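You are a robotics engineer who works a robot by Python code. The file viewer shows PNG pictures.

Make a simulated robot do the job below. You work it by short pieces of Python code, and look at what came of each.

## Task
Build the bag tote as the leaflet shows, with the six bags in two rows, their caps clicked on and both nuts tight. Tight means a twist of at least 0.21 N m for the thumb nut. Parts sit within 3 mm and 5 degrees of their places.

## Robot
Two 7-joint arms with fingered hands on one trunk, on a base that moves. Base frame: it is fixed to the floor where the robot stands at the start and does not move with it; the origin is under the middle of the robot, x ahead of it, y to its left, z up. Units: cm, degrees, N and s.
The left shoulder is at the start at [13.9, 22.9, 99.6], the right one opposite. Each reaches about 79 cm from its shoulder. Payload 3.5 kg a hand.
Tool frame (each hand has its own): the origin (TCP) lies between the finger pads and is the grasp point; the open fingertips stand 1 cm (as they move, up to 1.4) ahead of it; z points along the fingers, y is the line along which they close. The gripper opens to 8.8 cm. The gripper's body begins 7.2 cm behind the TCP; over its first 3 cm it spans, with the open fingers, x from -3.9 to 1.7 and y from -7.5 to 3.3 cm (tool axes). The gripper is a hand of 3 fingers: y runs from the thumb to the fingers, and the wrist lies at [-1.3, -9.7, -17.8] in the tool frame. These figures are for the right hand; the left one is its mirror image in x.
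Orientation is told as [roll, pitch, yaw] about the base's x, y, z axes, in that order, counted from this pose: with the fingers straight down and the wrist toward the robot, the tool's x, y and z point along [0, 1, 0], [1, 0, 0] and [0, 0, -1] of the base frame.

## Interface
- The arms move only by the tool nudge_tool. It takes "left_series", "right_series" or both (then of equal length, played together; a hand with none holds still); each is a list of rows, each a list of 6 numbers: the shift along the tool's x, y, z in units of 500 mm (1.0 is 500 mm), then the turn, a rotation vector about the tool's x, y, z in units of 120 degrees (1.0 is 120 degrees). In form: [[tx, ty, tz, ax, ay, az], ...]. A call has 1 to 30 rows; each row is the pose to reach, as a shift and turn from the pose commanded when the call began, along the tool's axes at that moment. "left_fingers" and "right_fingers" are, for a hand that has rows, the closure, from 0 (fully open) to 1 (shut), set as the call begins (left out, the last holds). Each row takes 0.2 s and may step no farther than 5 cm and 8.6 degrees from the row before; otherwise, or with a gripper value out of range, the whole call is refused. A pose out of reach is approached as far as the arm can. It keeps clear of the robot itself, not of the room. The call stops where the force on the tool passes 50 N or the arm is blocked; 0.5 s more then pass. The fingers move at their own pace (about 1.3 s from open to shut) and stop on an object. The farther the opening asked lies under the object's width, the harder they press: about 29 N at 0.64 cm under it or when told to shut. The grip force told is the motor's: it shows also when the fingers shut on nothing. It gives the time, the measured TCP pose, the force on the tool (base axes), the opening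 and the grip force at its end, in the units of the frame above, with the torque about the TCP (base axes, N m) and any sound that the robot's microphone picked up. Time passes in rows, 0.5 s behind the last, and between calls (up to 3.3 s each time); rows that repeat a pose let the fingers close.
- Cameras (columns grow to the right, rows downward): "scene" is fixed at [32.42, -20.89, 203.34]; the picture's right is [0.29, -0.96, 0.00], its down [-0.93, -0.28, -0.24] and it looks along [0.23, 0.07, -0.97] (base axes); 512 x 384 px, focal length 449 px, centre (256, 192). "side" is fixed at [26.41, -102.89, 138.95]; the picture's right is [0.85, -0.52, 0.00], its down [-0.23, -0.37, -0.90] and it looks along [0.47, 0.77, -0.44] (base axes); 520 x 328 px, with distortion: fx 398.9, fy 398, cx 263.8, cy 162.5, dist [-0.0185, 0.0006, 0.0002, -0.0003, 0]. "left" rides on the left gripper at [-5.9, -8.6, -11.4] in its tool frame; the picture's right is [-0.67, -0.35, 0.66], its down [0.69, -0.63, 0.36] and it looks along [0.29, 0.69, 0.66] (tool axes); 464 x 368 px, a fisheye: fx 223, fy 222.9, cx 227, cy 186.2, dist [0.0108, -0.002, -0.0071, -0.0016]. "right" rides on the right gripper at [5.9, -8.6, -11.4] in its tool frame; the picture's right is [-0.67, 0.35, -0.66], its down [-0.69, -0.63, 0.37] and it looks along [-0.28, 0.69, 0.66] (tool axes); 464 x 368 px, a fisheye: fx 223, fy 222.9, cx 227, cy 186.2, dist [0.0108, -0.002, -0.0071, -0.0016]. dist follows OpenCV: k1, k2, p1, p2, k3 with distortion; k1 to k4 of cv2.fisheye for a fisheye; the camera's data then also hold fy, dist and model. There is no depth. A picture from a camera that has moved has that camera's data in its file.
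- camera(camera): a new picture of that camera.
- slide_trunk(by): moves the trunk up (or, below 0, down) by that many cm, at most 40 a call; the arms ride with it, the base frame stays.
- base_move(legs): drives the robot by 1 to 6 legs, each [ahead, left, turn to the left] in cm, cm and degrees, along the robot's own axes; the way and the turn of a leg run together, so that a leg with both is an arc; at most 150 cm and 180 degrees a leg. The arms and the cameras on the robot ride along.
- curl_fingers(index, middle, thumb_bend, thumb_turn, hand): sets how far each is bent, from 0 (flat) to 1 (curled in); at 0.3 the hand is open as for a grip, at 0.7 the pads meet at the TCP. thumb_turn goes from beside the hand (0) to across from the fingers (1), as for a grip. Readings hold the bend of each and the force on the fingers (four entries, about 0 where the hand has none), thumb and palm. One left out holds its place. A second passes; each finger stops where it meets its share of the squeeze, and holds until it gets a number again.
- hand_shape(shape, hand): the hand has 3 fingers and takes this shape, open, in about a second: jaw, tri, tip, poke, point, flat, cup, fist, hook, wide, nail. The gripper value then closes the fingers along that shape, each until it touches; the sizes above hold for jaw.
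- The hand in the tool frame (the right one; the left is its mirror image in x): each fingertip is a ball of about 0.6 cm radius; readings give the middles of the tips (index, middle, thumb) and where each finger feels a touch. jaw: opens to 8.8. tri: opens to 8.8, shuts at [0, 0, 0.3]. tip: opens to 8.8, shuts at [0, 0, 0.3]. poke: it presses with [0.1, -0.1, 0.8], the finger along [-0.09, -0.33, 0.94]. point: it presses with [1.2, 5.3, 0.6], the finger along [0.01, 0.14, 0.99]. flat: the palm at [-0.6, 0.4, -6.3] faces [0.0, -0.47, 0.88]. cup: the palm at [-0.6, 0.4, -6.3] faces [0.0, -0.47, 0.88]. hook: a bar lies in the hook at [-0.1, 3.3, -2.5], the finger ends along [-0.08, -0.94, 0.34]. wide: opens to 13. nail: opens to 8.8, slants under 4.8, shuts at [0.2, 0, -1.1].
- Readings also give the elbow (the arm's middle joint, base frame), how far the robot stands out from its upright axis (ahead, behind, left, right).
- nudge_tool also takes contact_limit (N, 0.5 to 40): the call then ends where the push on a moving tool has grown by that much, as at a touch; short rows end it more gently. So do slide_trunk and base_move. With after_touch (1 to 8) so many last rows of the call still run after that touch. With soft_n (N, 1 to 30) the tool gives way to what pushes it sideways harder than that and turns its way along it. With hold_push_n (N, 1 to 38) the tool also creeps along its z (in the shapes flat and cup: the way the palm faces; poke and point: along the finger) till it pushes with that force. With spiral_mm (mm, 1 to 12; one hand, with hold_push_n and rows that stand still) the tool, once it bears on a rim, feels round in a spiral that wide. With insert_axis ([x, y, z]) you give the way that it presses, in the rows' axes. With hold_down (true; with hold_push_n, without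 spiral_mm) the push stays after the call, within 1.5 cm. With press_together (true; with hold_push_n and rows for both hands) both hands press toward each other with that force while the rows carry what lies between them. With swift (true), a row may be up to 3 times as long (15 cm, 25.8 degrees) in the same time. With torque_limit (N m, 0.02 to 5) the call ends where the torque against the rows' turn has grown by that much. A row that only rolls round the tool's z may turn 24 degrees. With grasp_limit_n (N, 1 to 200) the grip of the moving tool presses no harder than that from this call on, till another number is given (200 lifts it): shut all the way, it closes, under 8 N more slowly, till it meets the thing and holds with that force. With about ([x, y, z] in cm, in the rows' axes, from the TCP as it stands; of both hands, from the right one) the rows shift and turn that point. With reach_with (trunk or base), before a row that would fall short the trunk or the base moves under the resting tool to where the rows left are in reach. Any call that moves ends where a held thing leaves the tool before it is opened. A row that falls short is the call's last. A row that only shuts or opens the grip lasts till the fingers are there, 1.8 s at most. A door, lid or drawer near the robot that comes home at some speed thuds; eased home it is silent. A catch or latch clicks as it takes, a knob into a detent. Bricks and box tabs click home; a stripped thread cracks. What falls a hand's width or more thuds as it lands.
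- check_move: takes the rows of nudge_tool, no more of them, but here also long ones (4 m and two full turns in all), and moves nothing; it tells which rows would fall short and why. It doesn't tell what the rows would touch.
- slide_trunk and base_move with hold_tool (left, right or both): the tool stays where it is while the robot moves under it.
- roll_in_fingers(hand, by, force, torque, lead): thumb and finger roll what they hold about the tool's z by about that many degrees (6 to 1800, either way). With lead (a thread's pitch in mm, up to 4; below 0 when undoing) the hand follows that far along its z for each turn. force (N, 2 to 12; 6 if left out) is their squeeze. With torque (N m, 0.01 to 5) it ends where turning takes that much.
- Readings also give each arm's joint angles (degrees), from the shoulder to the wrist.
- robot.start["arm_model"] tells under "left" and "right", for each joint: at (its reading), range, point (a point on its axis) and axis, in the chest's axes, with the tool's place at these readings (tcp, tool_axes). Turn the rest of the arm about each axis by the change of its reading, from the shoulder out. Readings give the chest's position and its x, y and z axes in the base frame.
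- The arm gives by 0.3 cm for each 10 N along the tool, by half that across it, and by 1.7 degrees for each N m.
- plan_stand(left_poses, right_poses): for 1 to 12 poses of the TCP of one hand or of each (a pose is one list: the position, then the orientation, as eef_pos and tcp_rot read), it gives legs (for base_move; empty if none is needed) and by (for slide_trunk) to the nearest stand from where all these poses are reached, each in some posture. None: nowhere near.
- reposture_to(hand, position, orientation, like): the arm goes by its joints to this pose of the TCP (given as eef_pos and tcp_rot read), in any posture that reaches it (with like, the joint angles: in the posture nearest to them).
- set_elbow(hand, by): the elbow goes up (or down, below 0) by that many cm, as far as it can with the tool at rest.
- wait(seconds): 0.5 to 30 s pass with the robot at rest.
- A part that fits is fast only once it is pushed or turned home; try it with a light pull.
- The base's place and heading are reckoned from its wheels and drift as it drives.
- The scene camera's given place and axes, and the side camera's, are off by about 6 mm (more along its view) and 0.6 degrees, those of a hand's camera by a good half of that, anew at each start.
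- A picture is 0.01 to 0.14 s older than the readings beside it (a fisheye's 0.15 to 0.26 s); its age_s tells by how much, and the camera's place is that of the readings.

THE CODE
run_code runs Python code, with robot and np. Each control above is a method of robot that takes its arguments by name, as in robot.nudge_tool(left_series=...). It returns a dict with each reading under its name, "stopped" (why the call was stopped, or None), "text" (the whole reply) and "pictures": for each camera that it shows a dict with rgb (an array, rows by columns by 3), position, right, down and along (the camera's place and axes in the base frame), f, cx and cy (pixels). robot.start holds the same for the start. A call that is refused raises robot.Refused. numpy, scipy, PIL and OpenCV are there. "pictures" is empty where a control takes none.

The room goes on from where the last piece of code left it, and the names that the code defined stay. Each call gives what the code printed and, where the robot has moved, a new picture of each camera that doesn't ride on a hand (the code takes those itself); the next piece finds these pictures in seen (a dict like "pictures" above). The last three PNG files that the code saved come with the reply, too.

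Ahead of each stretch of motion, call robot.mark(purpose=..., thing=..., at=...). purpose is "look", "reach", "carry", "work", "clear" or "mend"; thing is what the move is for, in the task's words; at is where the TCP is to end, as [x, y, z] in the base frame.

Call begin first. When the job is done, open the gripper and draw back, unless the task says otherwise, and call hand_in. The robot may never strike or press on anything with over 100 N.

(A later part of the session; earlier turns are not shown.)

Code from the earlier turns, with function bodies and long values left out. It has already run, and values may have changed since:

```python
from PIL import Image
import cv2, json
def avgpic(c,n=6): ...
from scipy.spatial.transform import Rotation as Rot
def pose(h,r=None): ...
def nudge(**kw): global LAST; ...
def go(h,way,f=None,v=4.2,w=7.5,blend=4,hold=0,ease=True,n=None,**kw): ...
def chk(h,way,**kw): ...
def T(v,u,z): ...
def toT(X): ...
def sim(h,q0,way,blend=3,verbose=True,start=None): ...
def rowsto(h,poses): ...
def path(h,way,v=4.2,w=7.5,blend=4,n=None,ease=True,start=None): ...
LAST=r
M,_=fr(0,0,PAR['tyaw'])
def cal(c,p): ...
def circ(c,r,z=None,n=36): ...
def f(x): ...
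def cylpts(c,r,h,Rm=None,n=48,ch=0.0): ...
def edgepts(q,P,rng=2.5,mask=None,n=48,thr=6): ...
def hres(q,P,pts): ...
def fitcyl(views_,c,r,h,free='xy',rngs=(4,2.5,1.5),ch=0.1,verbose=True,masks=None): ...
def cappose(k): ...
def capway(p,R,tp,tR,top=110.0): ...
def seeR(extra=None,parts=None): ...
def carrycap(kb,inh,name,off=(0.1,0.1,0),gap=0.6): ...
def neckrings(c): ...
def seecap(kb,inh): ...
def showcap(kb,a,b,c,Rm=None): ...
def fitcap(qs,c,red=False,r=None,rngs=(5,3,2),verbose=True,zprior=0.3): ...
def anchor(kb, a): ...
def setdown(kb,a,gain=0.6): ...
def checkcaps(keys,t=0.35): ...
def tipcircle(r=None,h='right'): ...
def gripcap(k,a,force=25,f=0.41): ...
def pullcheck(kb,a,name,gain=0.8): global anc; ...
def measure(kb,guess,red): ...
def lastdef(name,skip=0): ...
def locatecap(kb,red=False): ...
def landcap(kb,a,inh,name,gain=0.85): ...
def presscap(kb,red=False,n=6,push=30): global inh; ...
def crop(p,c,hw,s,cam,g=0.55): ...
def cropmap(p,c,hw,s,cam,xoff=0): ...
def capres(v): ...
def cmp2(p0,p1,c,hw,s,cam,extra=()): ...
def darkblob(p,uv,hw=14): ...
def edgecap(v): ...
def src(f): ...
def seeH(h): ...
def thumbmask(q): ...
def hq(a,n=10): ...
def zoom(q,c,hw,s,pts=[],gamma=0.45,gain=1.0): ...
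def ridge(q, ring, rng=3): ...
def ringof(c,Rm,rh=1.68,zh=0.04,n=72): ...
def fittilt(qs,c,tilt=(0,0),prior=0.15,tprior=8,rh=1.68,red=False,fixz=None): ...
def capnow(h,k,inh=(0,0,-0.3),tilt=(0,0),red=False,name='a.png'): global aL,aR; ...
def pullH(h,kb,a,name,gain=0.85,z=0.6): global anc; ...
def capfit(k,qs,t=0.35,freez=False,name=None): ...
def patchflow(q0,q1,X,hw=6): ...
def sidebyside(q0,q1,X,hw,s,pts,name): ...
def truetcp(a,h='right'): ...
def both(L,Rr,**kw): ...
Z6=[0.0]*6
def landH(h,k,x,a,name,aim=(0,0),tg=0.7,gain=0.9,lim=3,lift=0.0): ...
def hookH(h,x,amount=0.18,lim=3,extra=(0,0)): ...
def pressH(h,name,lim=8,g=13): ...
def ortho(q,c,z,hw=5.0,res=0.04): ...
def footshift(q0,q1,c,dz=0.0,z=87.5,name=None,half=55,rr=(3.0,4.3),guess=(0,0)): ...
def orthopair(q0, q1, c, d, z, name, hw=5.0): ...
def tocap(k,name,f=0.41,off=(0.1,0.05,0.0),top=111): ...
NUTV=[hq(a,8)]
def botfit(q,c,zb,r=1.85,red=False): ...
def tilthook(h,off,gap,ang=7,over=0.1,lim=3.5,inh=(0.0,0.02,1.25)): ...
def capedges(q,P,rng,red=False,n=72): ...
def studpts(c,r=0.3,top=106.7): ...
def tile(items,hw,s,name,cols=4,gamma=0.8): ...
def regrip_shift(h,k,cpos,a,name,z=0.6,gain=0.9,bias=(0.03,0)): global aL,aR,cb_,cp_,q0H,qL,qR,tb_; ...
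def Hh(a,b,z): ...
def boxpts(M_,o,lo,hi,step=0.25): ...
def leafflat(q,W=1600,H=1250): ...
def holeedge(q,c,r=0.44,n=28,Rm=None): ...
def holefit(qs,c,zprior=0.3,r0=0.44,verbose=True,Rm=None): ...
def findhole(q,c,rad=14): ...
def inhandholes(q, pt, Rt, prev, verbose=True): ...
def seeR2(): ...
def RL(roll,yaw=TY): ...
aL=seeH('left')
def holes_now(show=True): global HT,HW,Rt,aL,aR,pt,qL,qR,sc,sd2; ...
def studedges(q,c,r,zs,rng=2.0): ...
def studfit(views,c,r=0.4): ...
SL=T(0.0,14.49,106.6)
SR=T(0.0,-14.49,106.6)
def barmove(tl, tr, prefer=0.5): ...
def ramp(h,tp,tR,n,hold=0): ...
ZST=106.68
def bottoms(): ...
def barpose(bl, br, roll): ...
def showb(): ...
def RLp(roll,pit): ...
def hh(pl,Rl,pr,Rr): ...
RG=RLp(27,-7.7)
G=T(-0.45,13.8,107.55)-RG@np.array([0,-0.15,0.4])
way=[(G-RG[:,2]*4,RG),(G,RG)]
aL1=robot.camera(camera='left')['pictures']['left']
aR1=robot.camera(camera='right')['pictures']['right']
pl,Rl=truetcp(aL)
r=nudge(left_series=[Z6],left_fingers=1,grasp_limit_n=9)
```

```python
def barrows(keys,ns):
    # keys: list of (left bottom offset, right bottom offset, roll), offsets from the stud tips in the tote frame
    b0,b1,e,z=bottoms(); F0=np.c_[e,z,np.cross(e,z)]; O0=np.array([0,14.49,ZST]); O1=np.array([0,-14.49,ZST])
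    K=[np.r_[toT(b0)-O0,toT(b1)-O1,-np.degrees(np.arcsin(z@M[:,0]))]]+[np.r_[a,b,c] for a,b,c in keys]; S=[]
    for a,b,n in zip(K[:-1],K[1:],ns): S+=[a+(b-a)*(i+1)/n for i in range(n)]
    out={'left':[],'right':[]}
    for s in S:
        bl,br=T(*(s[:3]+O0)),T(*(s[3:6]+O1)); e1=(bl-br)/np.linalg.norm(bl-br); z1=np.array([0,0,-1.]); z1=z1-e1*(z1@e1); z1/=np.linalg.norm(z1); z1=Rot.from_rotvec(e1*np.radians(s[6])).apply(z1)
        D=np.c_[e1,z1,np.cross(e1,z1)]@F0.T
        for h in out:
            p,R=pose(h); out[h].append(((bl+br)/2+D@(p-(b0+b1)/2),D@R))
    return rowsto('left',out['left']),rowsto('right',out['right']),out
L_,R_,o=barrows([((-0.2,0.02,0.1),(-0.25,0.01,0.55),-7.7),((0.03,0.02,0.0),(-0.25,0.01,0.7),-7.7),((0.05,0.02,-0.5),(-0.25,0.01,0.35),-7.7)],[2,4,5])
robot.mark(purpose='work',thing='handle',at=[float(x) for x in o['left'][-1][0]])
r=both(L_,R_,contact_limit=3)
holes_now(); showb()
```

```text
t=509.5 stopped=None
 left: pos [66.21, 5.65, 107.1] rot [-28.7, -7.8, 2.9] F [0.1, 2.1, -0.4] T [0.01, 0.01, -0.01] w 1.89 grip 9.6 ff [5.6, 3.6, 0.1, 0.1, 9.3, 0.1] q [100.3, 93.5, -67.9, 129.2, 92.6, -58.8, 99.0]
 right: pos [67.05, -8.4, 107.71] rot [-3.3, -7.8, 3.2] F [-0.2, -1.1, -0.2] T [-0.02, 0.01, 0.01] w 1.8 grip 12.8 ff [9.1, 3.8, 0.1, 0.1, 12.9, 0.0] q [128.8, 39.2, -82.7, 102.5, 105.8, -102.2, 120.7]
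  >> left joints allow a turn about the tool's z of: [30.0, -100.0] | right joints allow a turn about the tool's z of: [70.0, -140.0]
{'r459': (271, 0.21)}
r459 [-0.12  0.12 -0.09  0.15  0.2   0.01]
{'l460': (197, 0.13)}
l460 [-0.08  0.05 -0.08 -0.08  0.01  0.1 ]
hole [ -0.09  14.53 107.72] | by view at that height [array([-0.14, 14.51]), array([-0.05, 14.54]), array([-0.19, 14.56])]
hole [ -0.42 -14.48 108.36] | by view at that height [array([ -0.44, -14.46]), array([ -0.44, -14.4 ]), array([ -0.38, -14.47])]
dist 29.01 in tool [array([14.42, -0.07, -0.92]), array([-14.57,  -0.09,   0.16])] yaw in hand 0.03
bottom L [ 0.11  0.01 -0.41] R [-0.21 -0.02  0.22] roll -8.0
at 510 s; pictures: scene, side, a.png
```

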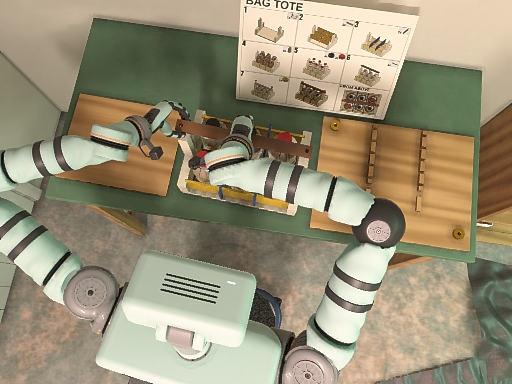

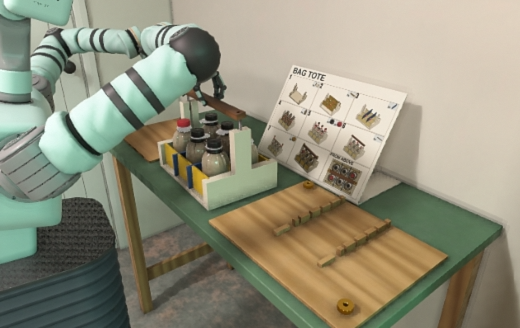

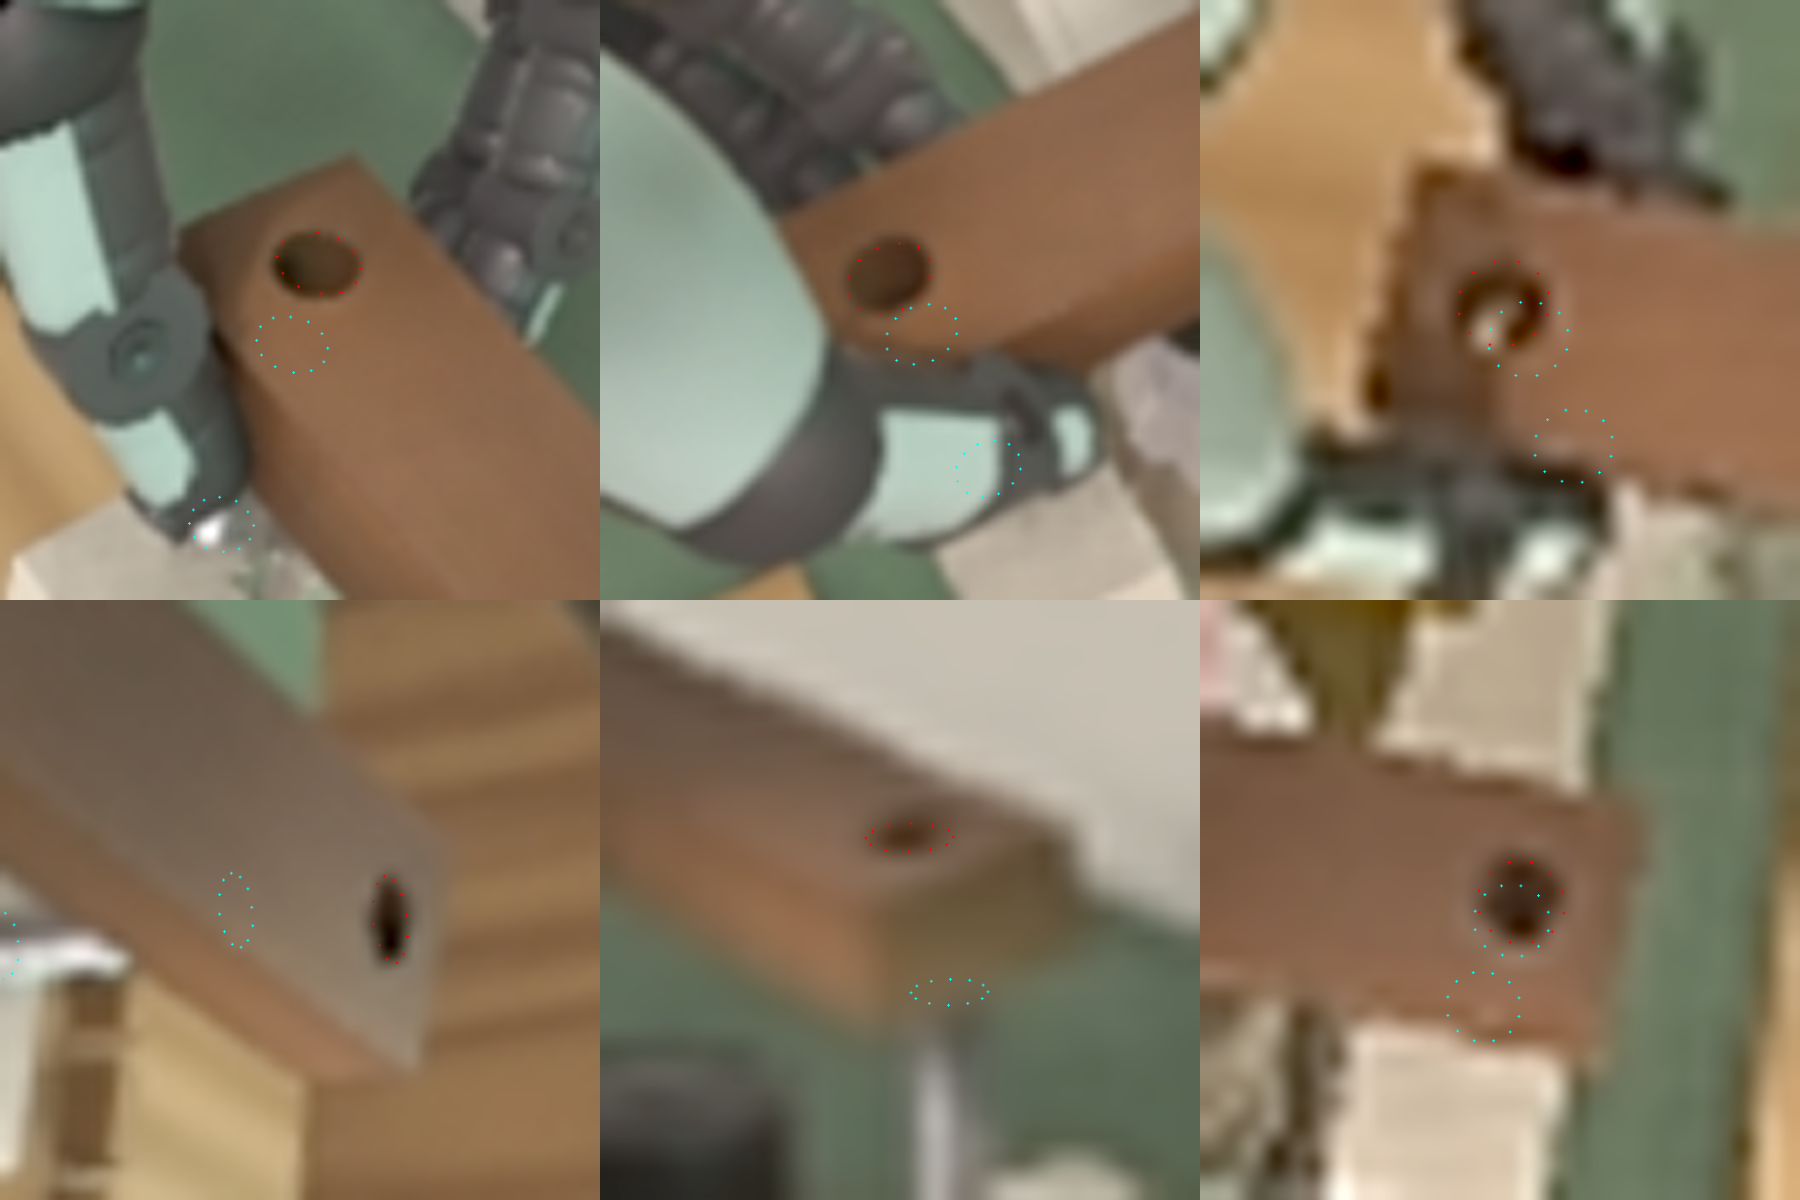

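```python
L_,R_,o=barrows([((0.1,0.01,-0.42),(-0.1,-0.01,0.06),-8),((0.1,0.01,-0.45),(0.07,-0.01,-0.05),-8),((0.08,0.01,-0.55),(0.08,-0.01,-0.55),-6)],[2,3,4])
robot.mark(purpose='work',thing='handle',at=[float(x) for x in o['right'][-1][0]])
r=both(L_,R_,contact_limit=3.5)
holes_now(); showb()
```

```text
t=511.5 stopped=None
 left: pos [66.34, 5.52, 107.02] rot [-27.9, -6.0, 3.3] F [0.5, 0.6, 0.0] T [-0.02, 0.0, -0.02] w 1.84 grip 9.2 ff [5.3, 3.7, 0.0, 0.0, 9.4, 0.1] q [101.2, 92.5, -68.2, 128.2, 95.4, -61.2, 99.0]
 right: pos [67.23, -8.39, 107.37] rot [-2.0, -6.0, 3.6] F [0.8, 0.3, -0.8] T [-0.01, -0.02, 0.0] w 1.8 grip 13.2 ff [8.8, 4.2, 0.1, 0.0, 13.0, 0.1] q [127.3, 39.8, -81.8, 102.1, 105.9, -100.8, 119.1]
  >> left joints allow a turn about the tool's z of: [30.0, -100.0] | right joints allow a turn about the tool's z of: [70.0, -130.0]
{'r461': (300, 0.26)}
r461 [-0.32 -0.01 -0.04  0.3   0.46 -0.04]
{'l462': (209, 0.2)}
l462 [-0.1   0.09 -0.19  0.24 -0.03 -0.07]
hole [ -0.04  14.5  107.69] | by view at that height [array([-0.07, 14.49]), array([-0.01, 14.51]), array([-0.18, 14.55])]
hole [ -0.14 -14.51 107.55] | by view at that height [array([ -0.16, -14.53]), array([ -0.23, -14.6 ]), array([ -0.11, -14.49])]
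dist 29.01 in tool [array([14.42, -0.07, -0.99]), array([-14.57,  -0.12,   0.25])] yaw in hand 0.09
bottom L [ 0.13  0.02 -0.45] R [ 0.03 -0.01 -0.59] roll -6.5
at 512 s; pictures: scene, side, a.png
```

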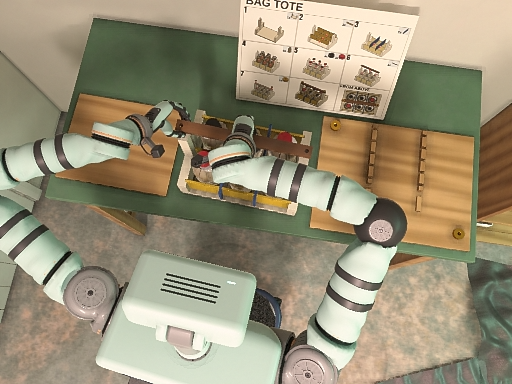

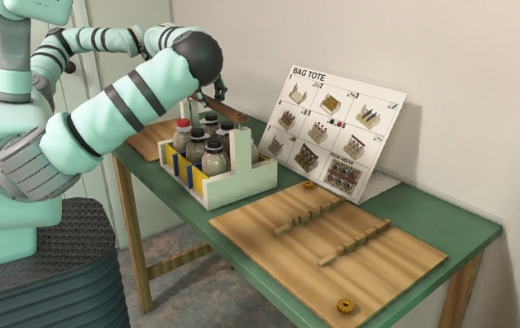

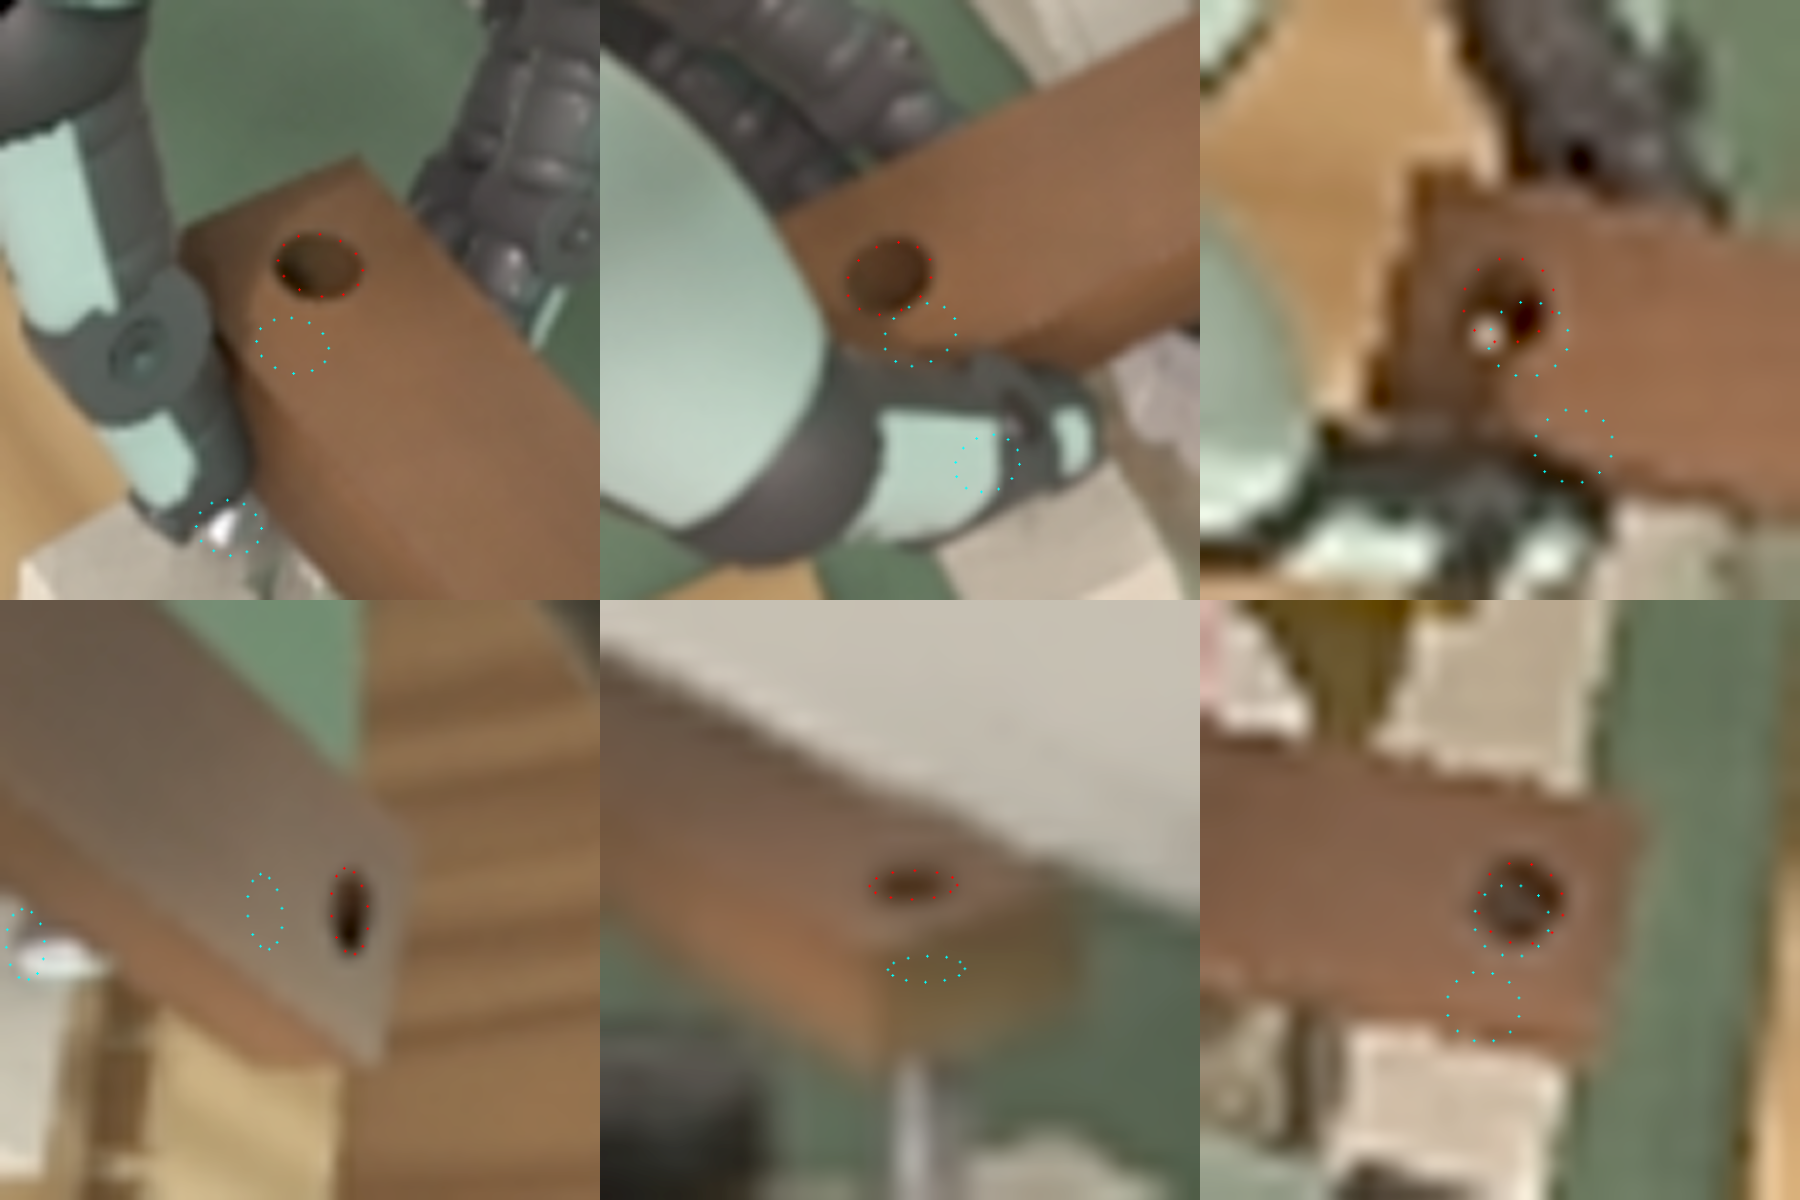

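```python
L_,R_,o=barrows([((0.06,0.01,-0.8),(0.02,0.0,-0.8),-2.5),((0.03,0.0,-1.2),(0.0,0.0,-1.2),-0.3),((0.03,0.0,-2.25),(0.0,0.0,-2.25),0)],[2,2,4])
robot.mark(purpose='carry',thing='handle',at=[float(x) for x in o['right'][-1][0]])
r=both(L_,R_,contact_limit=5)
holes_now(); showb()
```

```text
t=514.0 stopped=stopped in row 8 (left hand): the force on the tool changed by as much as was asked; the commanded pose now lies on the row's line, as far along as the tool got
 left: pos [66.24, 5.68, 105.48] rot [-28.2, 0.7, 3.6] F [0.1, 0.2, 0.8] T [0.01, -0.01, -0.01] w 1.84 grip 8.9 ff [5.2, 5.1, 0.0, 0.0, 9.5, 0.0] q [100.7, 90.6, -69.3, 124.9, 102.3, -63.3, 96.7]
 right: pos [67.25, -8.37, 105.68] rot [-2.2, 0.8, 3.9] F [0.4, -1.2, -0.4] T [0.03, -0.02, 0.03] w 1.87 grip 13.2 ff [9.3, 3.9, 0.0, 0.0, 13.4, 0.0] q [125.2, 38.5, -81.4, 97.7, 110.7, -100.2, 114.1]
  >> left joints allow a turn about the tool's z of: [110.0, -90.0] | right joints allow a turn about the tool's z of: [70.0, -130.0] | stopped in row 8 (left hand): the force on the tool changed by as much as was asked; the commanded pose now lies on the row's line, as far along as the tool got
{'r463': (311, 0.19)}
r463 [-0.11  0.01  0.07  0.12 -0.01  0.04]
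{'l464': (247, 0.18)}
l464 [-0.11  0.01 -0.01 -0.06 -0.08  0.02]
hole [  1.15  17.06 103.59] | by view at that height [array([ 1.15, 17.08]), array([ 1.15, 17.06]), array([ 0.95, 16.85])]
hole [ -1.72 -12.05 106.89] | by view at that height [array([ -1.22, -11.83]), array([ -1.72, -12.05]), array([ -1.85, -12.13])]
dist 29.44 in tool [array([17.09,  1.06,  1.25]), array([-12.12,  -1.96,  -0.92])] yaw in hand 5.9
bottom L [ 1.12  2.41 -4.55] R [-1.74  2.28 -1.26] roll 1.1
at 514 s; pictures: scene, side, a.png
```

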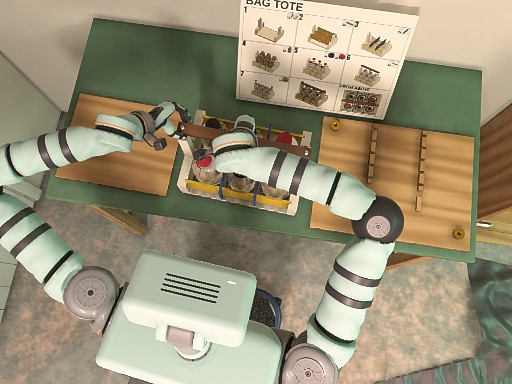

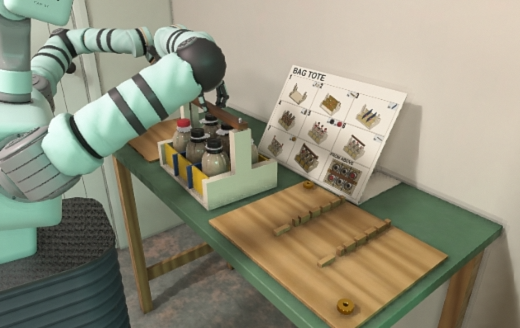

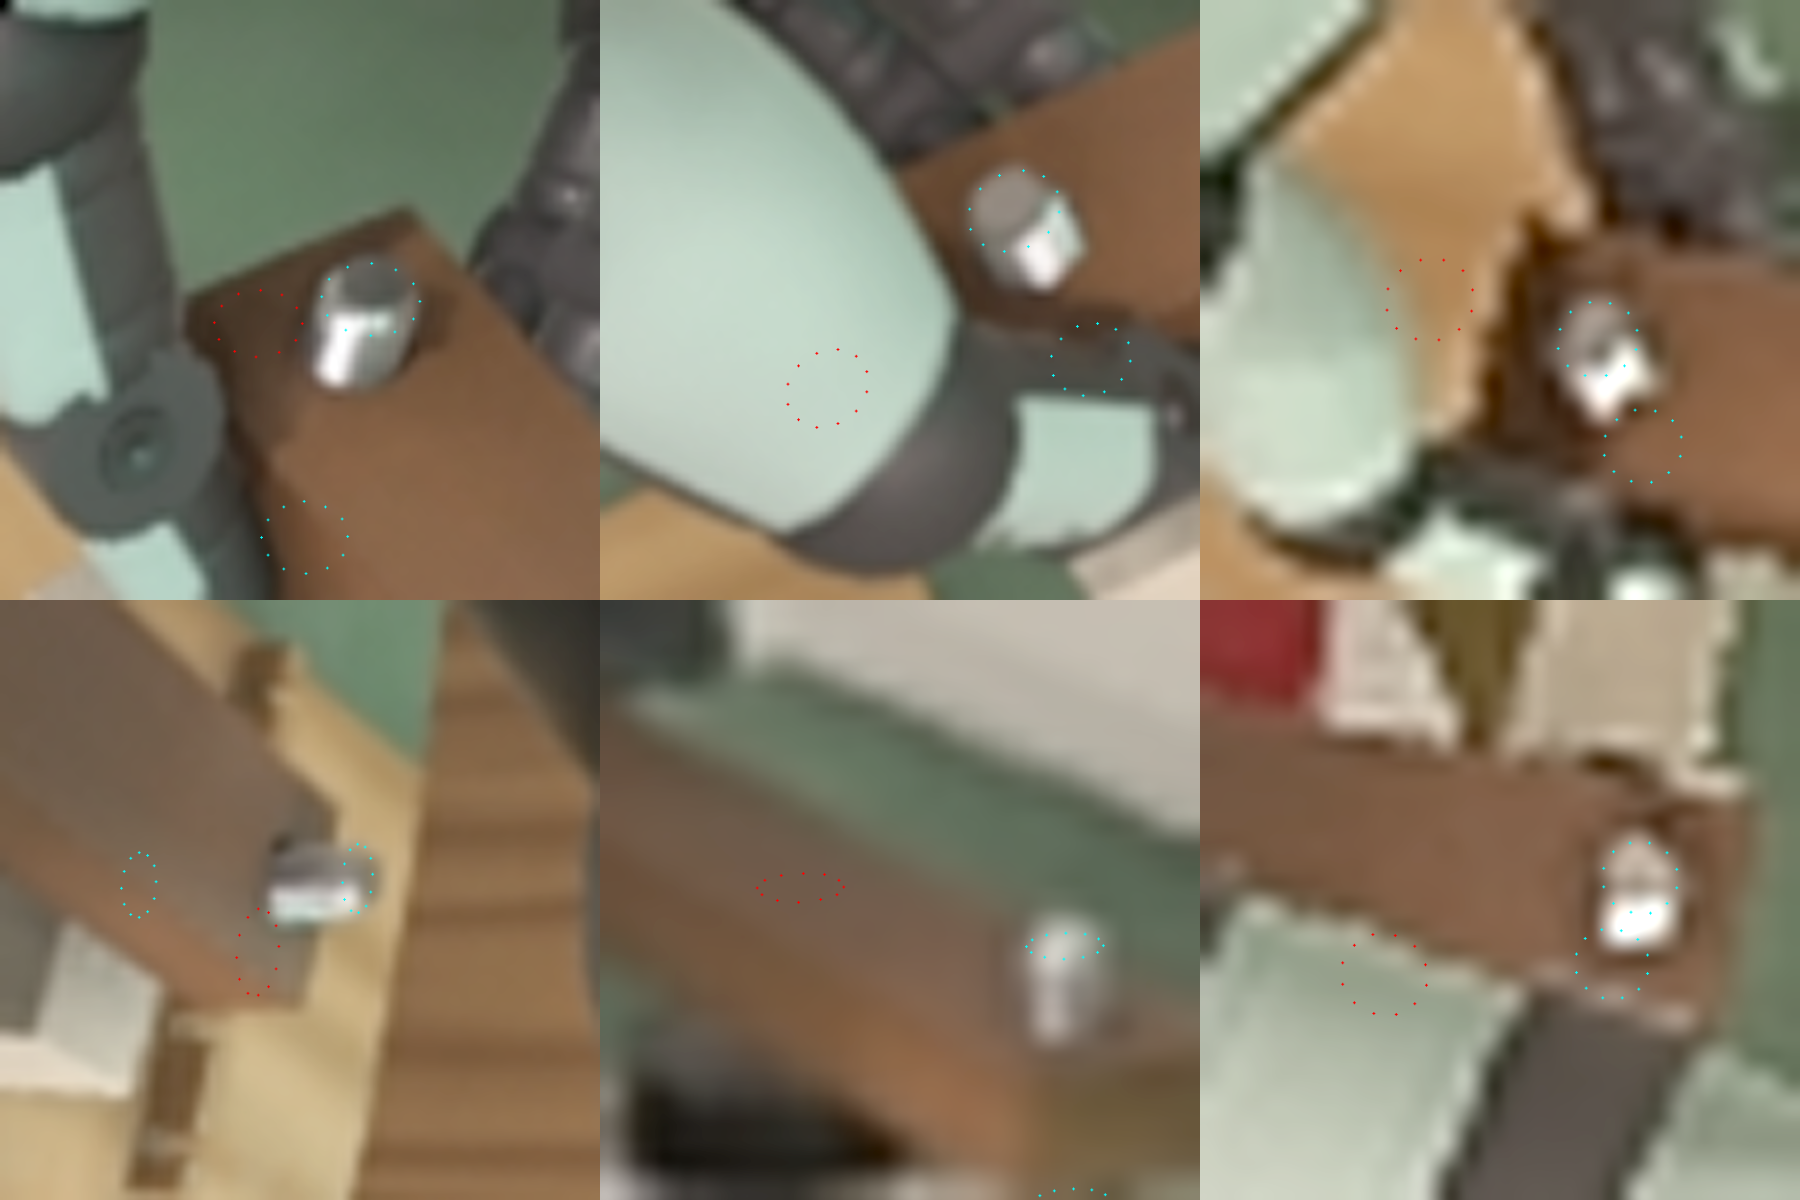

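```python
pl,Rl=pose('left'); wayL=[(pl-Rl[:,2]*4,Rl),([68,22,105],[0,0,-65])]
sim('left',LAST['left_joint angles'],wayL); chk('left',wayL)
print(NUTV)
```

```text
[ 89.  92. -61.  89. 155. -89. -19.] elbow [ 37.54  38.5  116.74] min clear [35.5 21.2 15.8 14.6] margin 9
left check: every row is in reach
left fingertips at the last pose, as now bent (base frame): [[68.1, 20.5, 104.7], [69.4, 21.1, 104.7], [67.1, 23.8, 104.7]]
[{'position': array([ 52.93, -58.4 , 100.16]), 'right': array([ 0.67, -0.35,  0.65]), 'down': array([-0.13, -0.92, -0.37]), 'along': array([ 0.73,  0.16, -0.66]), 'f': 223.0, 'cx': 227.0, 'cy': 186.2, 'fy': 222.9, 'dist': array([ 0.01, -0.  , -0.01, -0.  ]), 'model': 'fisheye', 'age_s': 0.155, 'rgb': array([[[0, 0, 1],
        [0, 1, 1],
        [1, 1, 0],
        ...,
        [1, 1, 0],
        [1, 1, 0],
        [0, 1, 0]],

       [[0, 1, 1],
        [0, 0, 0],
        [1, 1, 1],
        ...,
        [1, 0, 0],
        [1, 1, 0],
        [0, 0, 1]],

       [[0, 0, 0],
        [1, 1, 1],
        [0, 0, 0],
        ...,
        [0, 0, 0],
        [0, 0, 0],
        [0, 0, 1]],

       ...,

       [[1, 1, 1],
        [0, 1, 0],
        [0, 0, 0],
        ...,
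        [0, 0, 0],
        [1, 0, 1],
        [0, 1, 1]],

       [[1, 1, 1],
        [0, 0, 0],
        [0, 0, 1],
        ...,
        [0, 0, 0],
        [1, 0, 0],
        [1, 0, 0]],

       [[0, 0, 0],
        [0, 0, 1],
        [0, 1, 0],
        ...,
        [0, 0, 0],
        [1, 0, 0],
        [0, 1, 1]]], shape=(368, 464, 3), dtype=uint8)}, {'position': array([ 75.82, -52.04, 100.1 ]), 'right': array([-0.41, -0.64,  0.64]), 'down': array([-0.91,  0.22, -0.36]), 'along': array([ 0.09, -0.73, -0.67]), 'f': 223.0, 'cx': 227.0, 'cy': 186.2, 'fy': 222.9, 'dist': array([ 0.01, -0.  , -0.01, -0.  ]), 'model': 'fisheye', 'age_s': 0.159, 'rgb': array([[[0, 0, 0],
        [0, 0, 0],
        [0, 0, 0],
        ...,
        [1, 0, 0],
        [0, 0, 0],
        [0, 0, 0]],

       [[0, 0, 0],
        [0, 0, 1],
        [0, 0, 0],
        ...,
        [0, 0, 0],
        [0, 1, 1],
        [0, 0, 0]],

       [[1, 1, 1],
        [0, 0, 0],
        [0, 0, 0],
        ...,
        [0, 0, 0],
        [0, 0, 0],
        [0, 0, 1]],

       ...,

       [[0, 0, 1],
        [0, 0, 0],
        [0, 0, 0],
        ...,
        [0, 0, 0],
        [0, 0, 0],
        [0, 0, 0]],

       [[0, 0, 0],
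        [0, 0, 0],
        [0, 0, 0],
        ...,
        [0, 0, 0],
        [0, 0, 0],
        [0, 0, 1]],

       [[0, 1, 0],
        [0, 0, 0],
        [1, 0, 0],
        ...,
        [0, 0, 0],
        [0, 0, 0],
        [0, 0, 0]]], shape=(368, 464, 3), dtype=uint8)}, {'position': array([ 59.16, -43.3 , 101.11]), 'right': array([ 0.42, -0.63,  0.65]), 'down': array([-0.56, -0.75, -0.36]), 'along': array([ 0.72, -0.21, -0.67]), 'f': 223.0, 'cx': 227.0, 'cy': 186.2, 'fy': 222.9, 'dist': array([ 0.01, -0.  , -0.01, -0.  ]), 'model': 'fisheye', 'age_s': 0.165, 'rgb': array([[[0, 0, 0],
        [0, 1, 0],
        [0, 0, 0],
        ...,
        [0, 0, 0],
        [0, 0, 0],
        [0, 0, 0]],

       [[1, 1, 0],
        [0, 1, 0],
        [0, 0, 0],
        ...,
        [1, 0, 0],
        [0, 0, 0],
        [0, 0, 0]],

       [[0, 0, 0],
        [0, 1, 1],
        [0, 0, 0],
        ...,
        [0, 0, 0],
        [0, 0, 0],
        [0, 1, 0]],

       ...,

       [[0, 0, 0],
        [0, 0, 0],
        [0, 0, 0],
        ...,
        [0, 0, 0],
        [0, 0, 0],
        [1, 0, 1]],

       [[0, 0, 1],
        [0, 0, 0],
        [0, 0, 0],
        ...,
        [0, 0, 0],
        [0, 0, 0],
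        [0, 0, 0]],

       [[1, 1, 1],
        [0, 0, 0],
        [0, 0, 0],
        ...,
        [0, 0, 0],
        [0, 0, 0],
        [0, 0, 1]]], shape=(368, 464, 3), dtype=uint8)}]
at 514 s; pictures: scene, side
```

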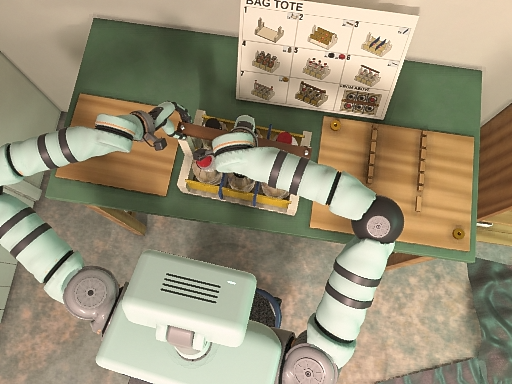

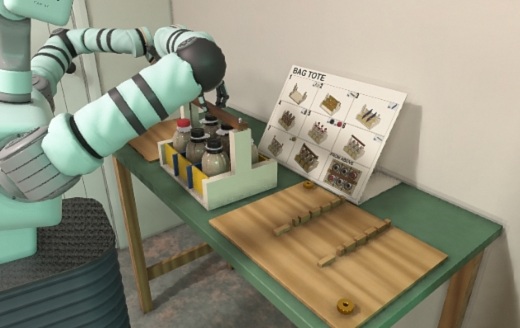

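```python
pr,Rr_=pose('right'); tp=pr+[0,0,-0.85]
robot.mark(purpose='carry',thing='handle',at=[float(x) for x in tp])
Lr=[Z6]*2+path('left',wayL,v=3.5,blend=2.5); Rr2=[Z6]*4+rowsto('right',ramp('right',tp,Rr_,7))
r=both(Lr,Rr2,left_fingers=0.45)
aR=seeR2(); qR=hq(aR,5); pt,Rt=truetcp(aR); print('true',toT(pt))
qL0=cal('left',avgpic('left',5)); sd2=cal('side',avgpic('side',8)); sc=cal('scene',avgpic('scene',8))
it=[]
for S,qs in ((SL,[qR,qL0,sc]),(SR,[qR,sd2,sc])):
    for q in qs:
        c=np.r_[S[:2],105]; hw=int(np.clip(4/np.linalg.norm(c-q['position'])*q['f'],12,55)); im=zoom(q,c,hw,600//(2*hw)+1,[circ(np.r_[S[:2],105.22],0.4)[::3],circ(np.r_[S[:2],106.6],0.4)[::3]],gamma=0.75); it.append(cv2.resize(im,(600,600),interpolation=cv2.INTER_AREA))
Image.fromarray(np.vstack([np.hstack(it[:3]),np.hstack(it[3:])])).save('a.png')
```

```text
t=519.0 stopped=None
 left: pos [67.95, 21.8, 104.9] rot [0.1, 0.0, -65.2] F [-1.0, 0.2, 0.1] T [0.03, 0.03, 0.01] w 5.13 grip 0.0 ff [0.0, 0.0, 0.0, 0.0, 0.1, 0.0] q [88.6, 92.1, -60.6, 89.4, 154.5, -88.7, -19.4]
 right: pos [67.13, -8.44, 104.9] rot [-2.2, 0.7, 3.8] F [0.1, 0.9, 2.9] T [-0.01, -0.08, -0.01] w 1.81 grip 12.5 ff [10.2, 3.3, 0.0, 0.0, 12.8, 0.0] q [124.6, 38.5, -81.8, 98.5, 109.6, -99.6, 114.8]
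  >> left joints allow a turn about the tool's z of: [20.0, -140.0] | right joints allow a turn about the tool's z of: [70.0, -130.0]
{'r465': (315, 0.19)}
r465 [-0.21 -0.02  0.05  0.09  0.09  0.03]
true [  0.11   0.06 104.76]
at 519 s; pictures: scene, side, a.png
```

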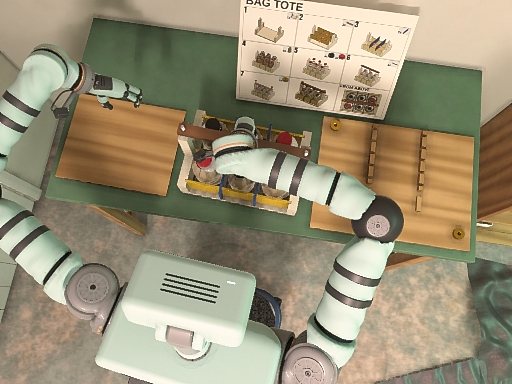

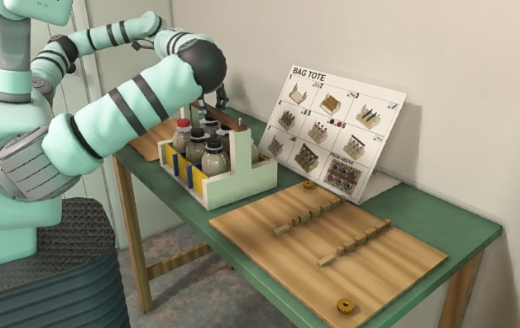

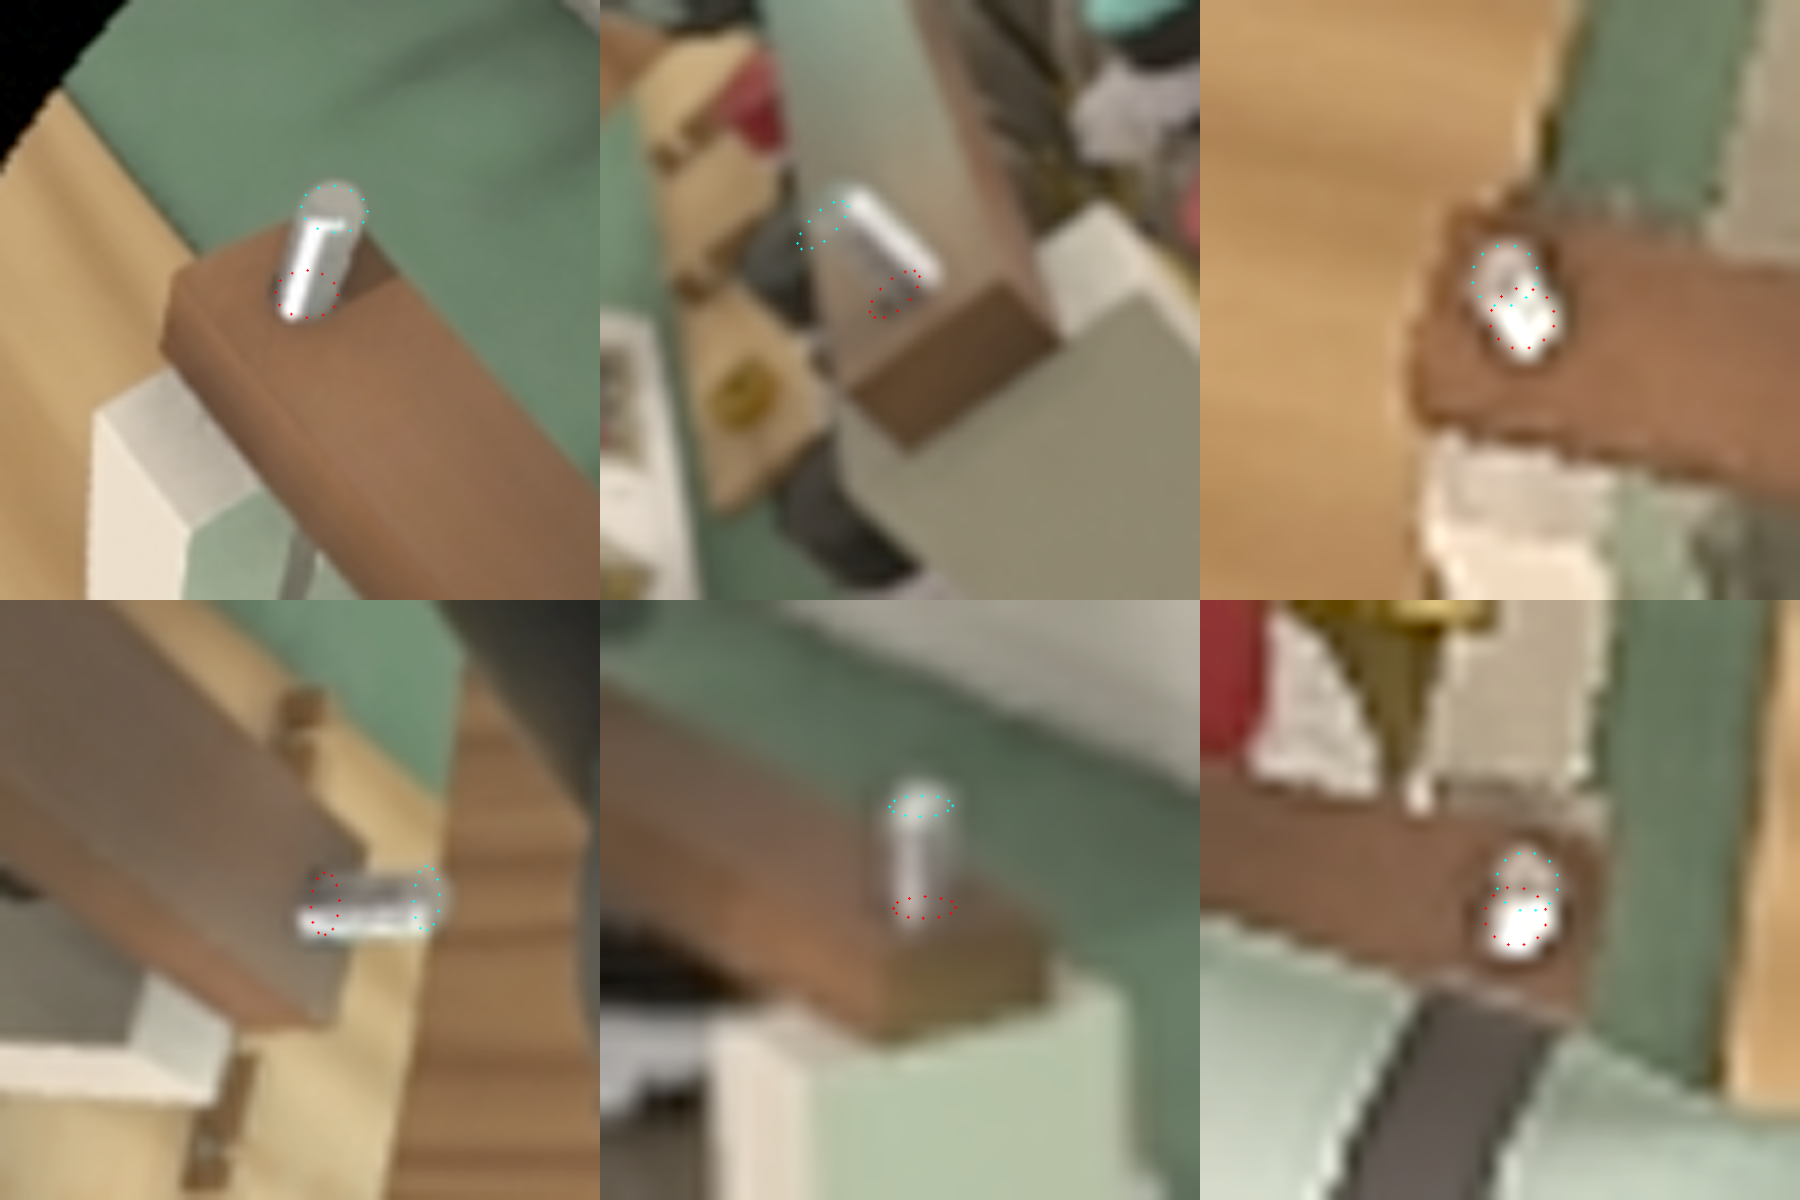

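```python
aL=seeH('left'); qL=hq(aL,5)
N1=fitcyl([NUTV[2],sc,sd2,qR],[84.8,-28.8,86.87],1.5,1.25,free='xyrh'); N2=fitcyl([NUTV[0],NUTV[1],sc,sd2],[64.4,-66.9,86.87],1.5,1.25,free='xyrh')
it=[]
for N,qs in ((N1,[NUTV[2],qR,sc,sd2]),(N2,[NUTV[0],NUTV[1],sc,sd2])):
    c=np.array([N['x'],N['y'],N['z']])
    for q in qs:
        hw=int(np.clip(3/np.linalg.norm(c-q['position'])*q['f'],10,55)); im=zoom(q,c-[0,0,0.6],hw,450//(2*hw)+1,[cylpts(c,N['r'],N['h'],n=24)],gamma=0.7); it.append(cv2.resize(im,(450,450),interpolation=cv2.INTER_AREA))
Image.fromarray(np.vstack([np.hstack(it[:4]),np.hstack(it[4:])])).save('a.png')
Image.fromarray(cv2.resize(qR['rgb'],None,fx=4,fy=4,interpolation=cv2.INTER_CUBIC)).save('b.png')
```

```text
{'l466': (213, 0.3)}
l466 [-0.04  0.28 -0.22 -0.27 -0.02 -0.48]
{'x': 85.24, 'y': -28.58, 'z': 86.82, 'r': 1.35, 'h': 1.2} [39, 23, 39, 0] 0.3
{'x': 64.27, 'y': -66.76, 'z': 87.31, 'r': 1.37, 'h': 1.69} [40, 36, 48, 38] 0.28
at 519 s; pictures: a.png, b.png
```

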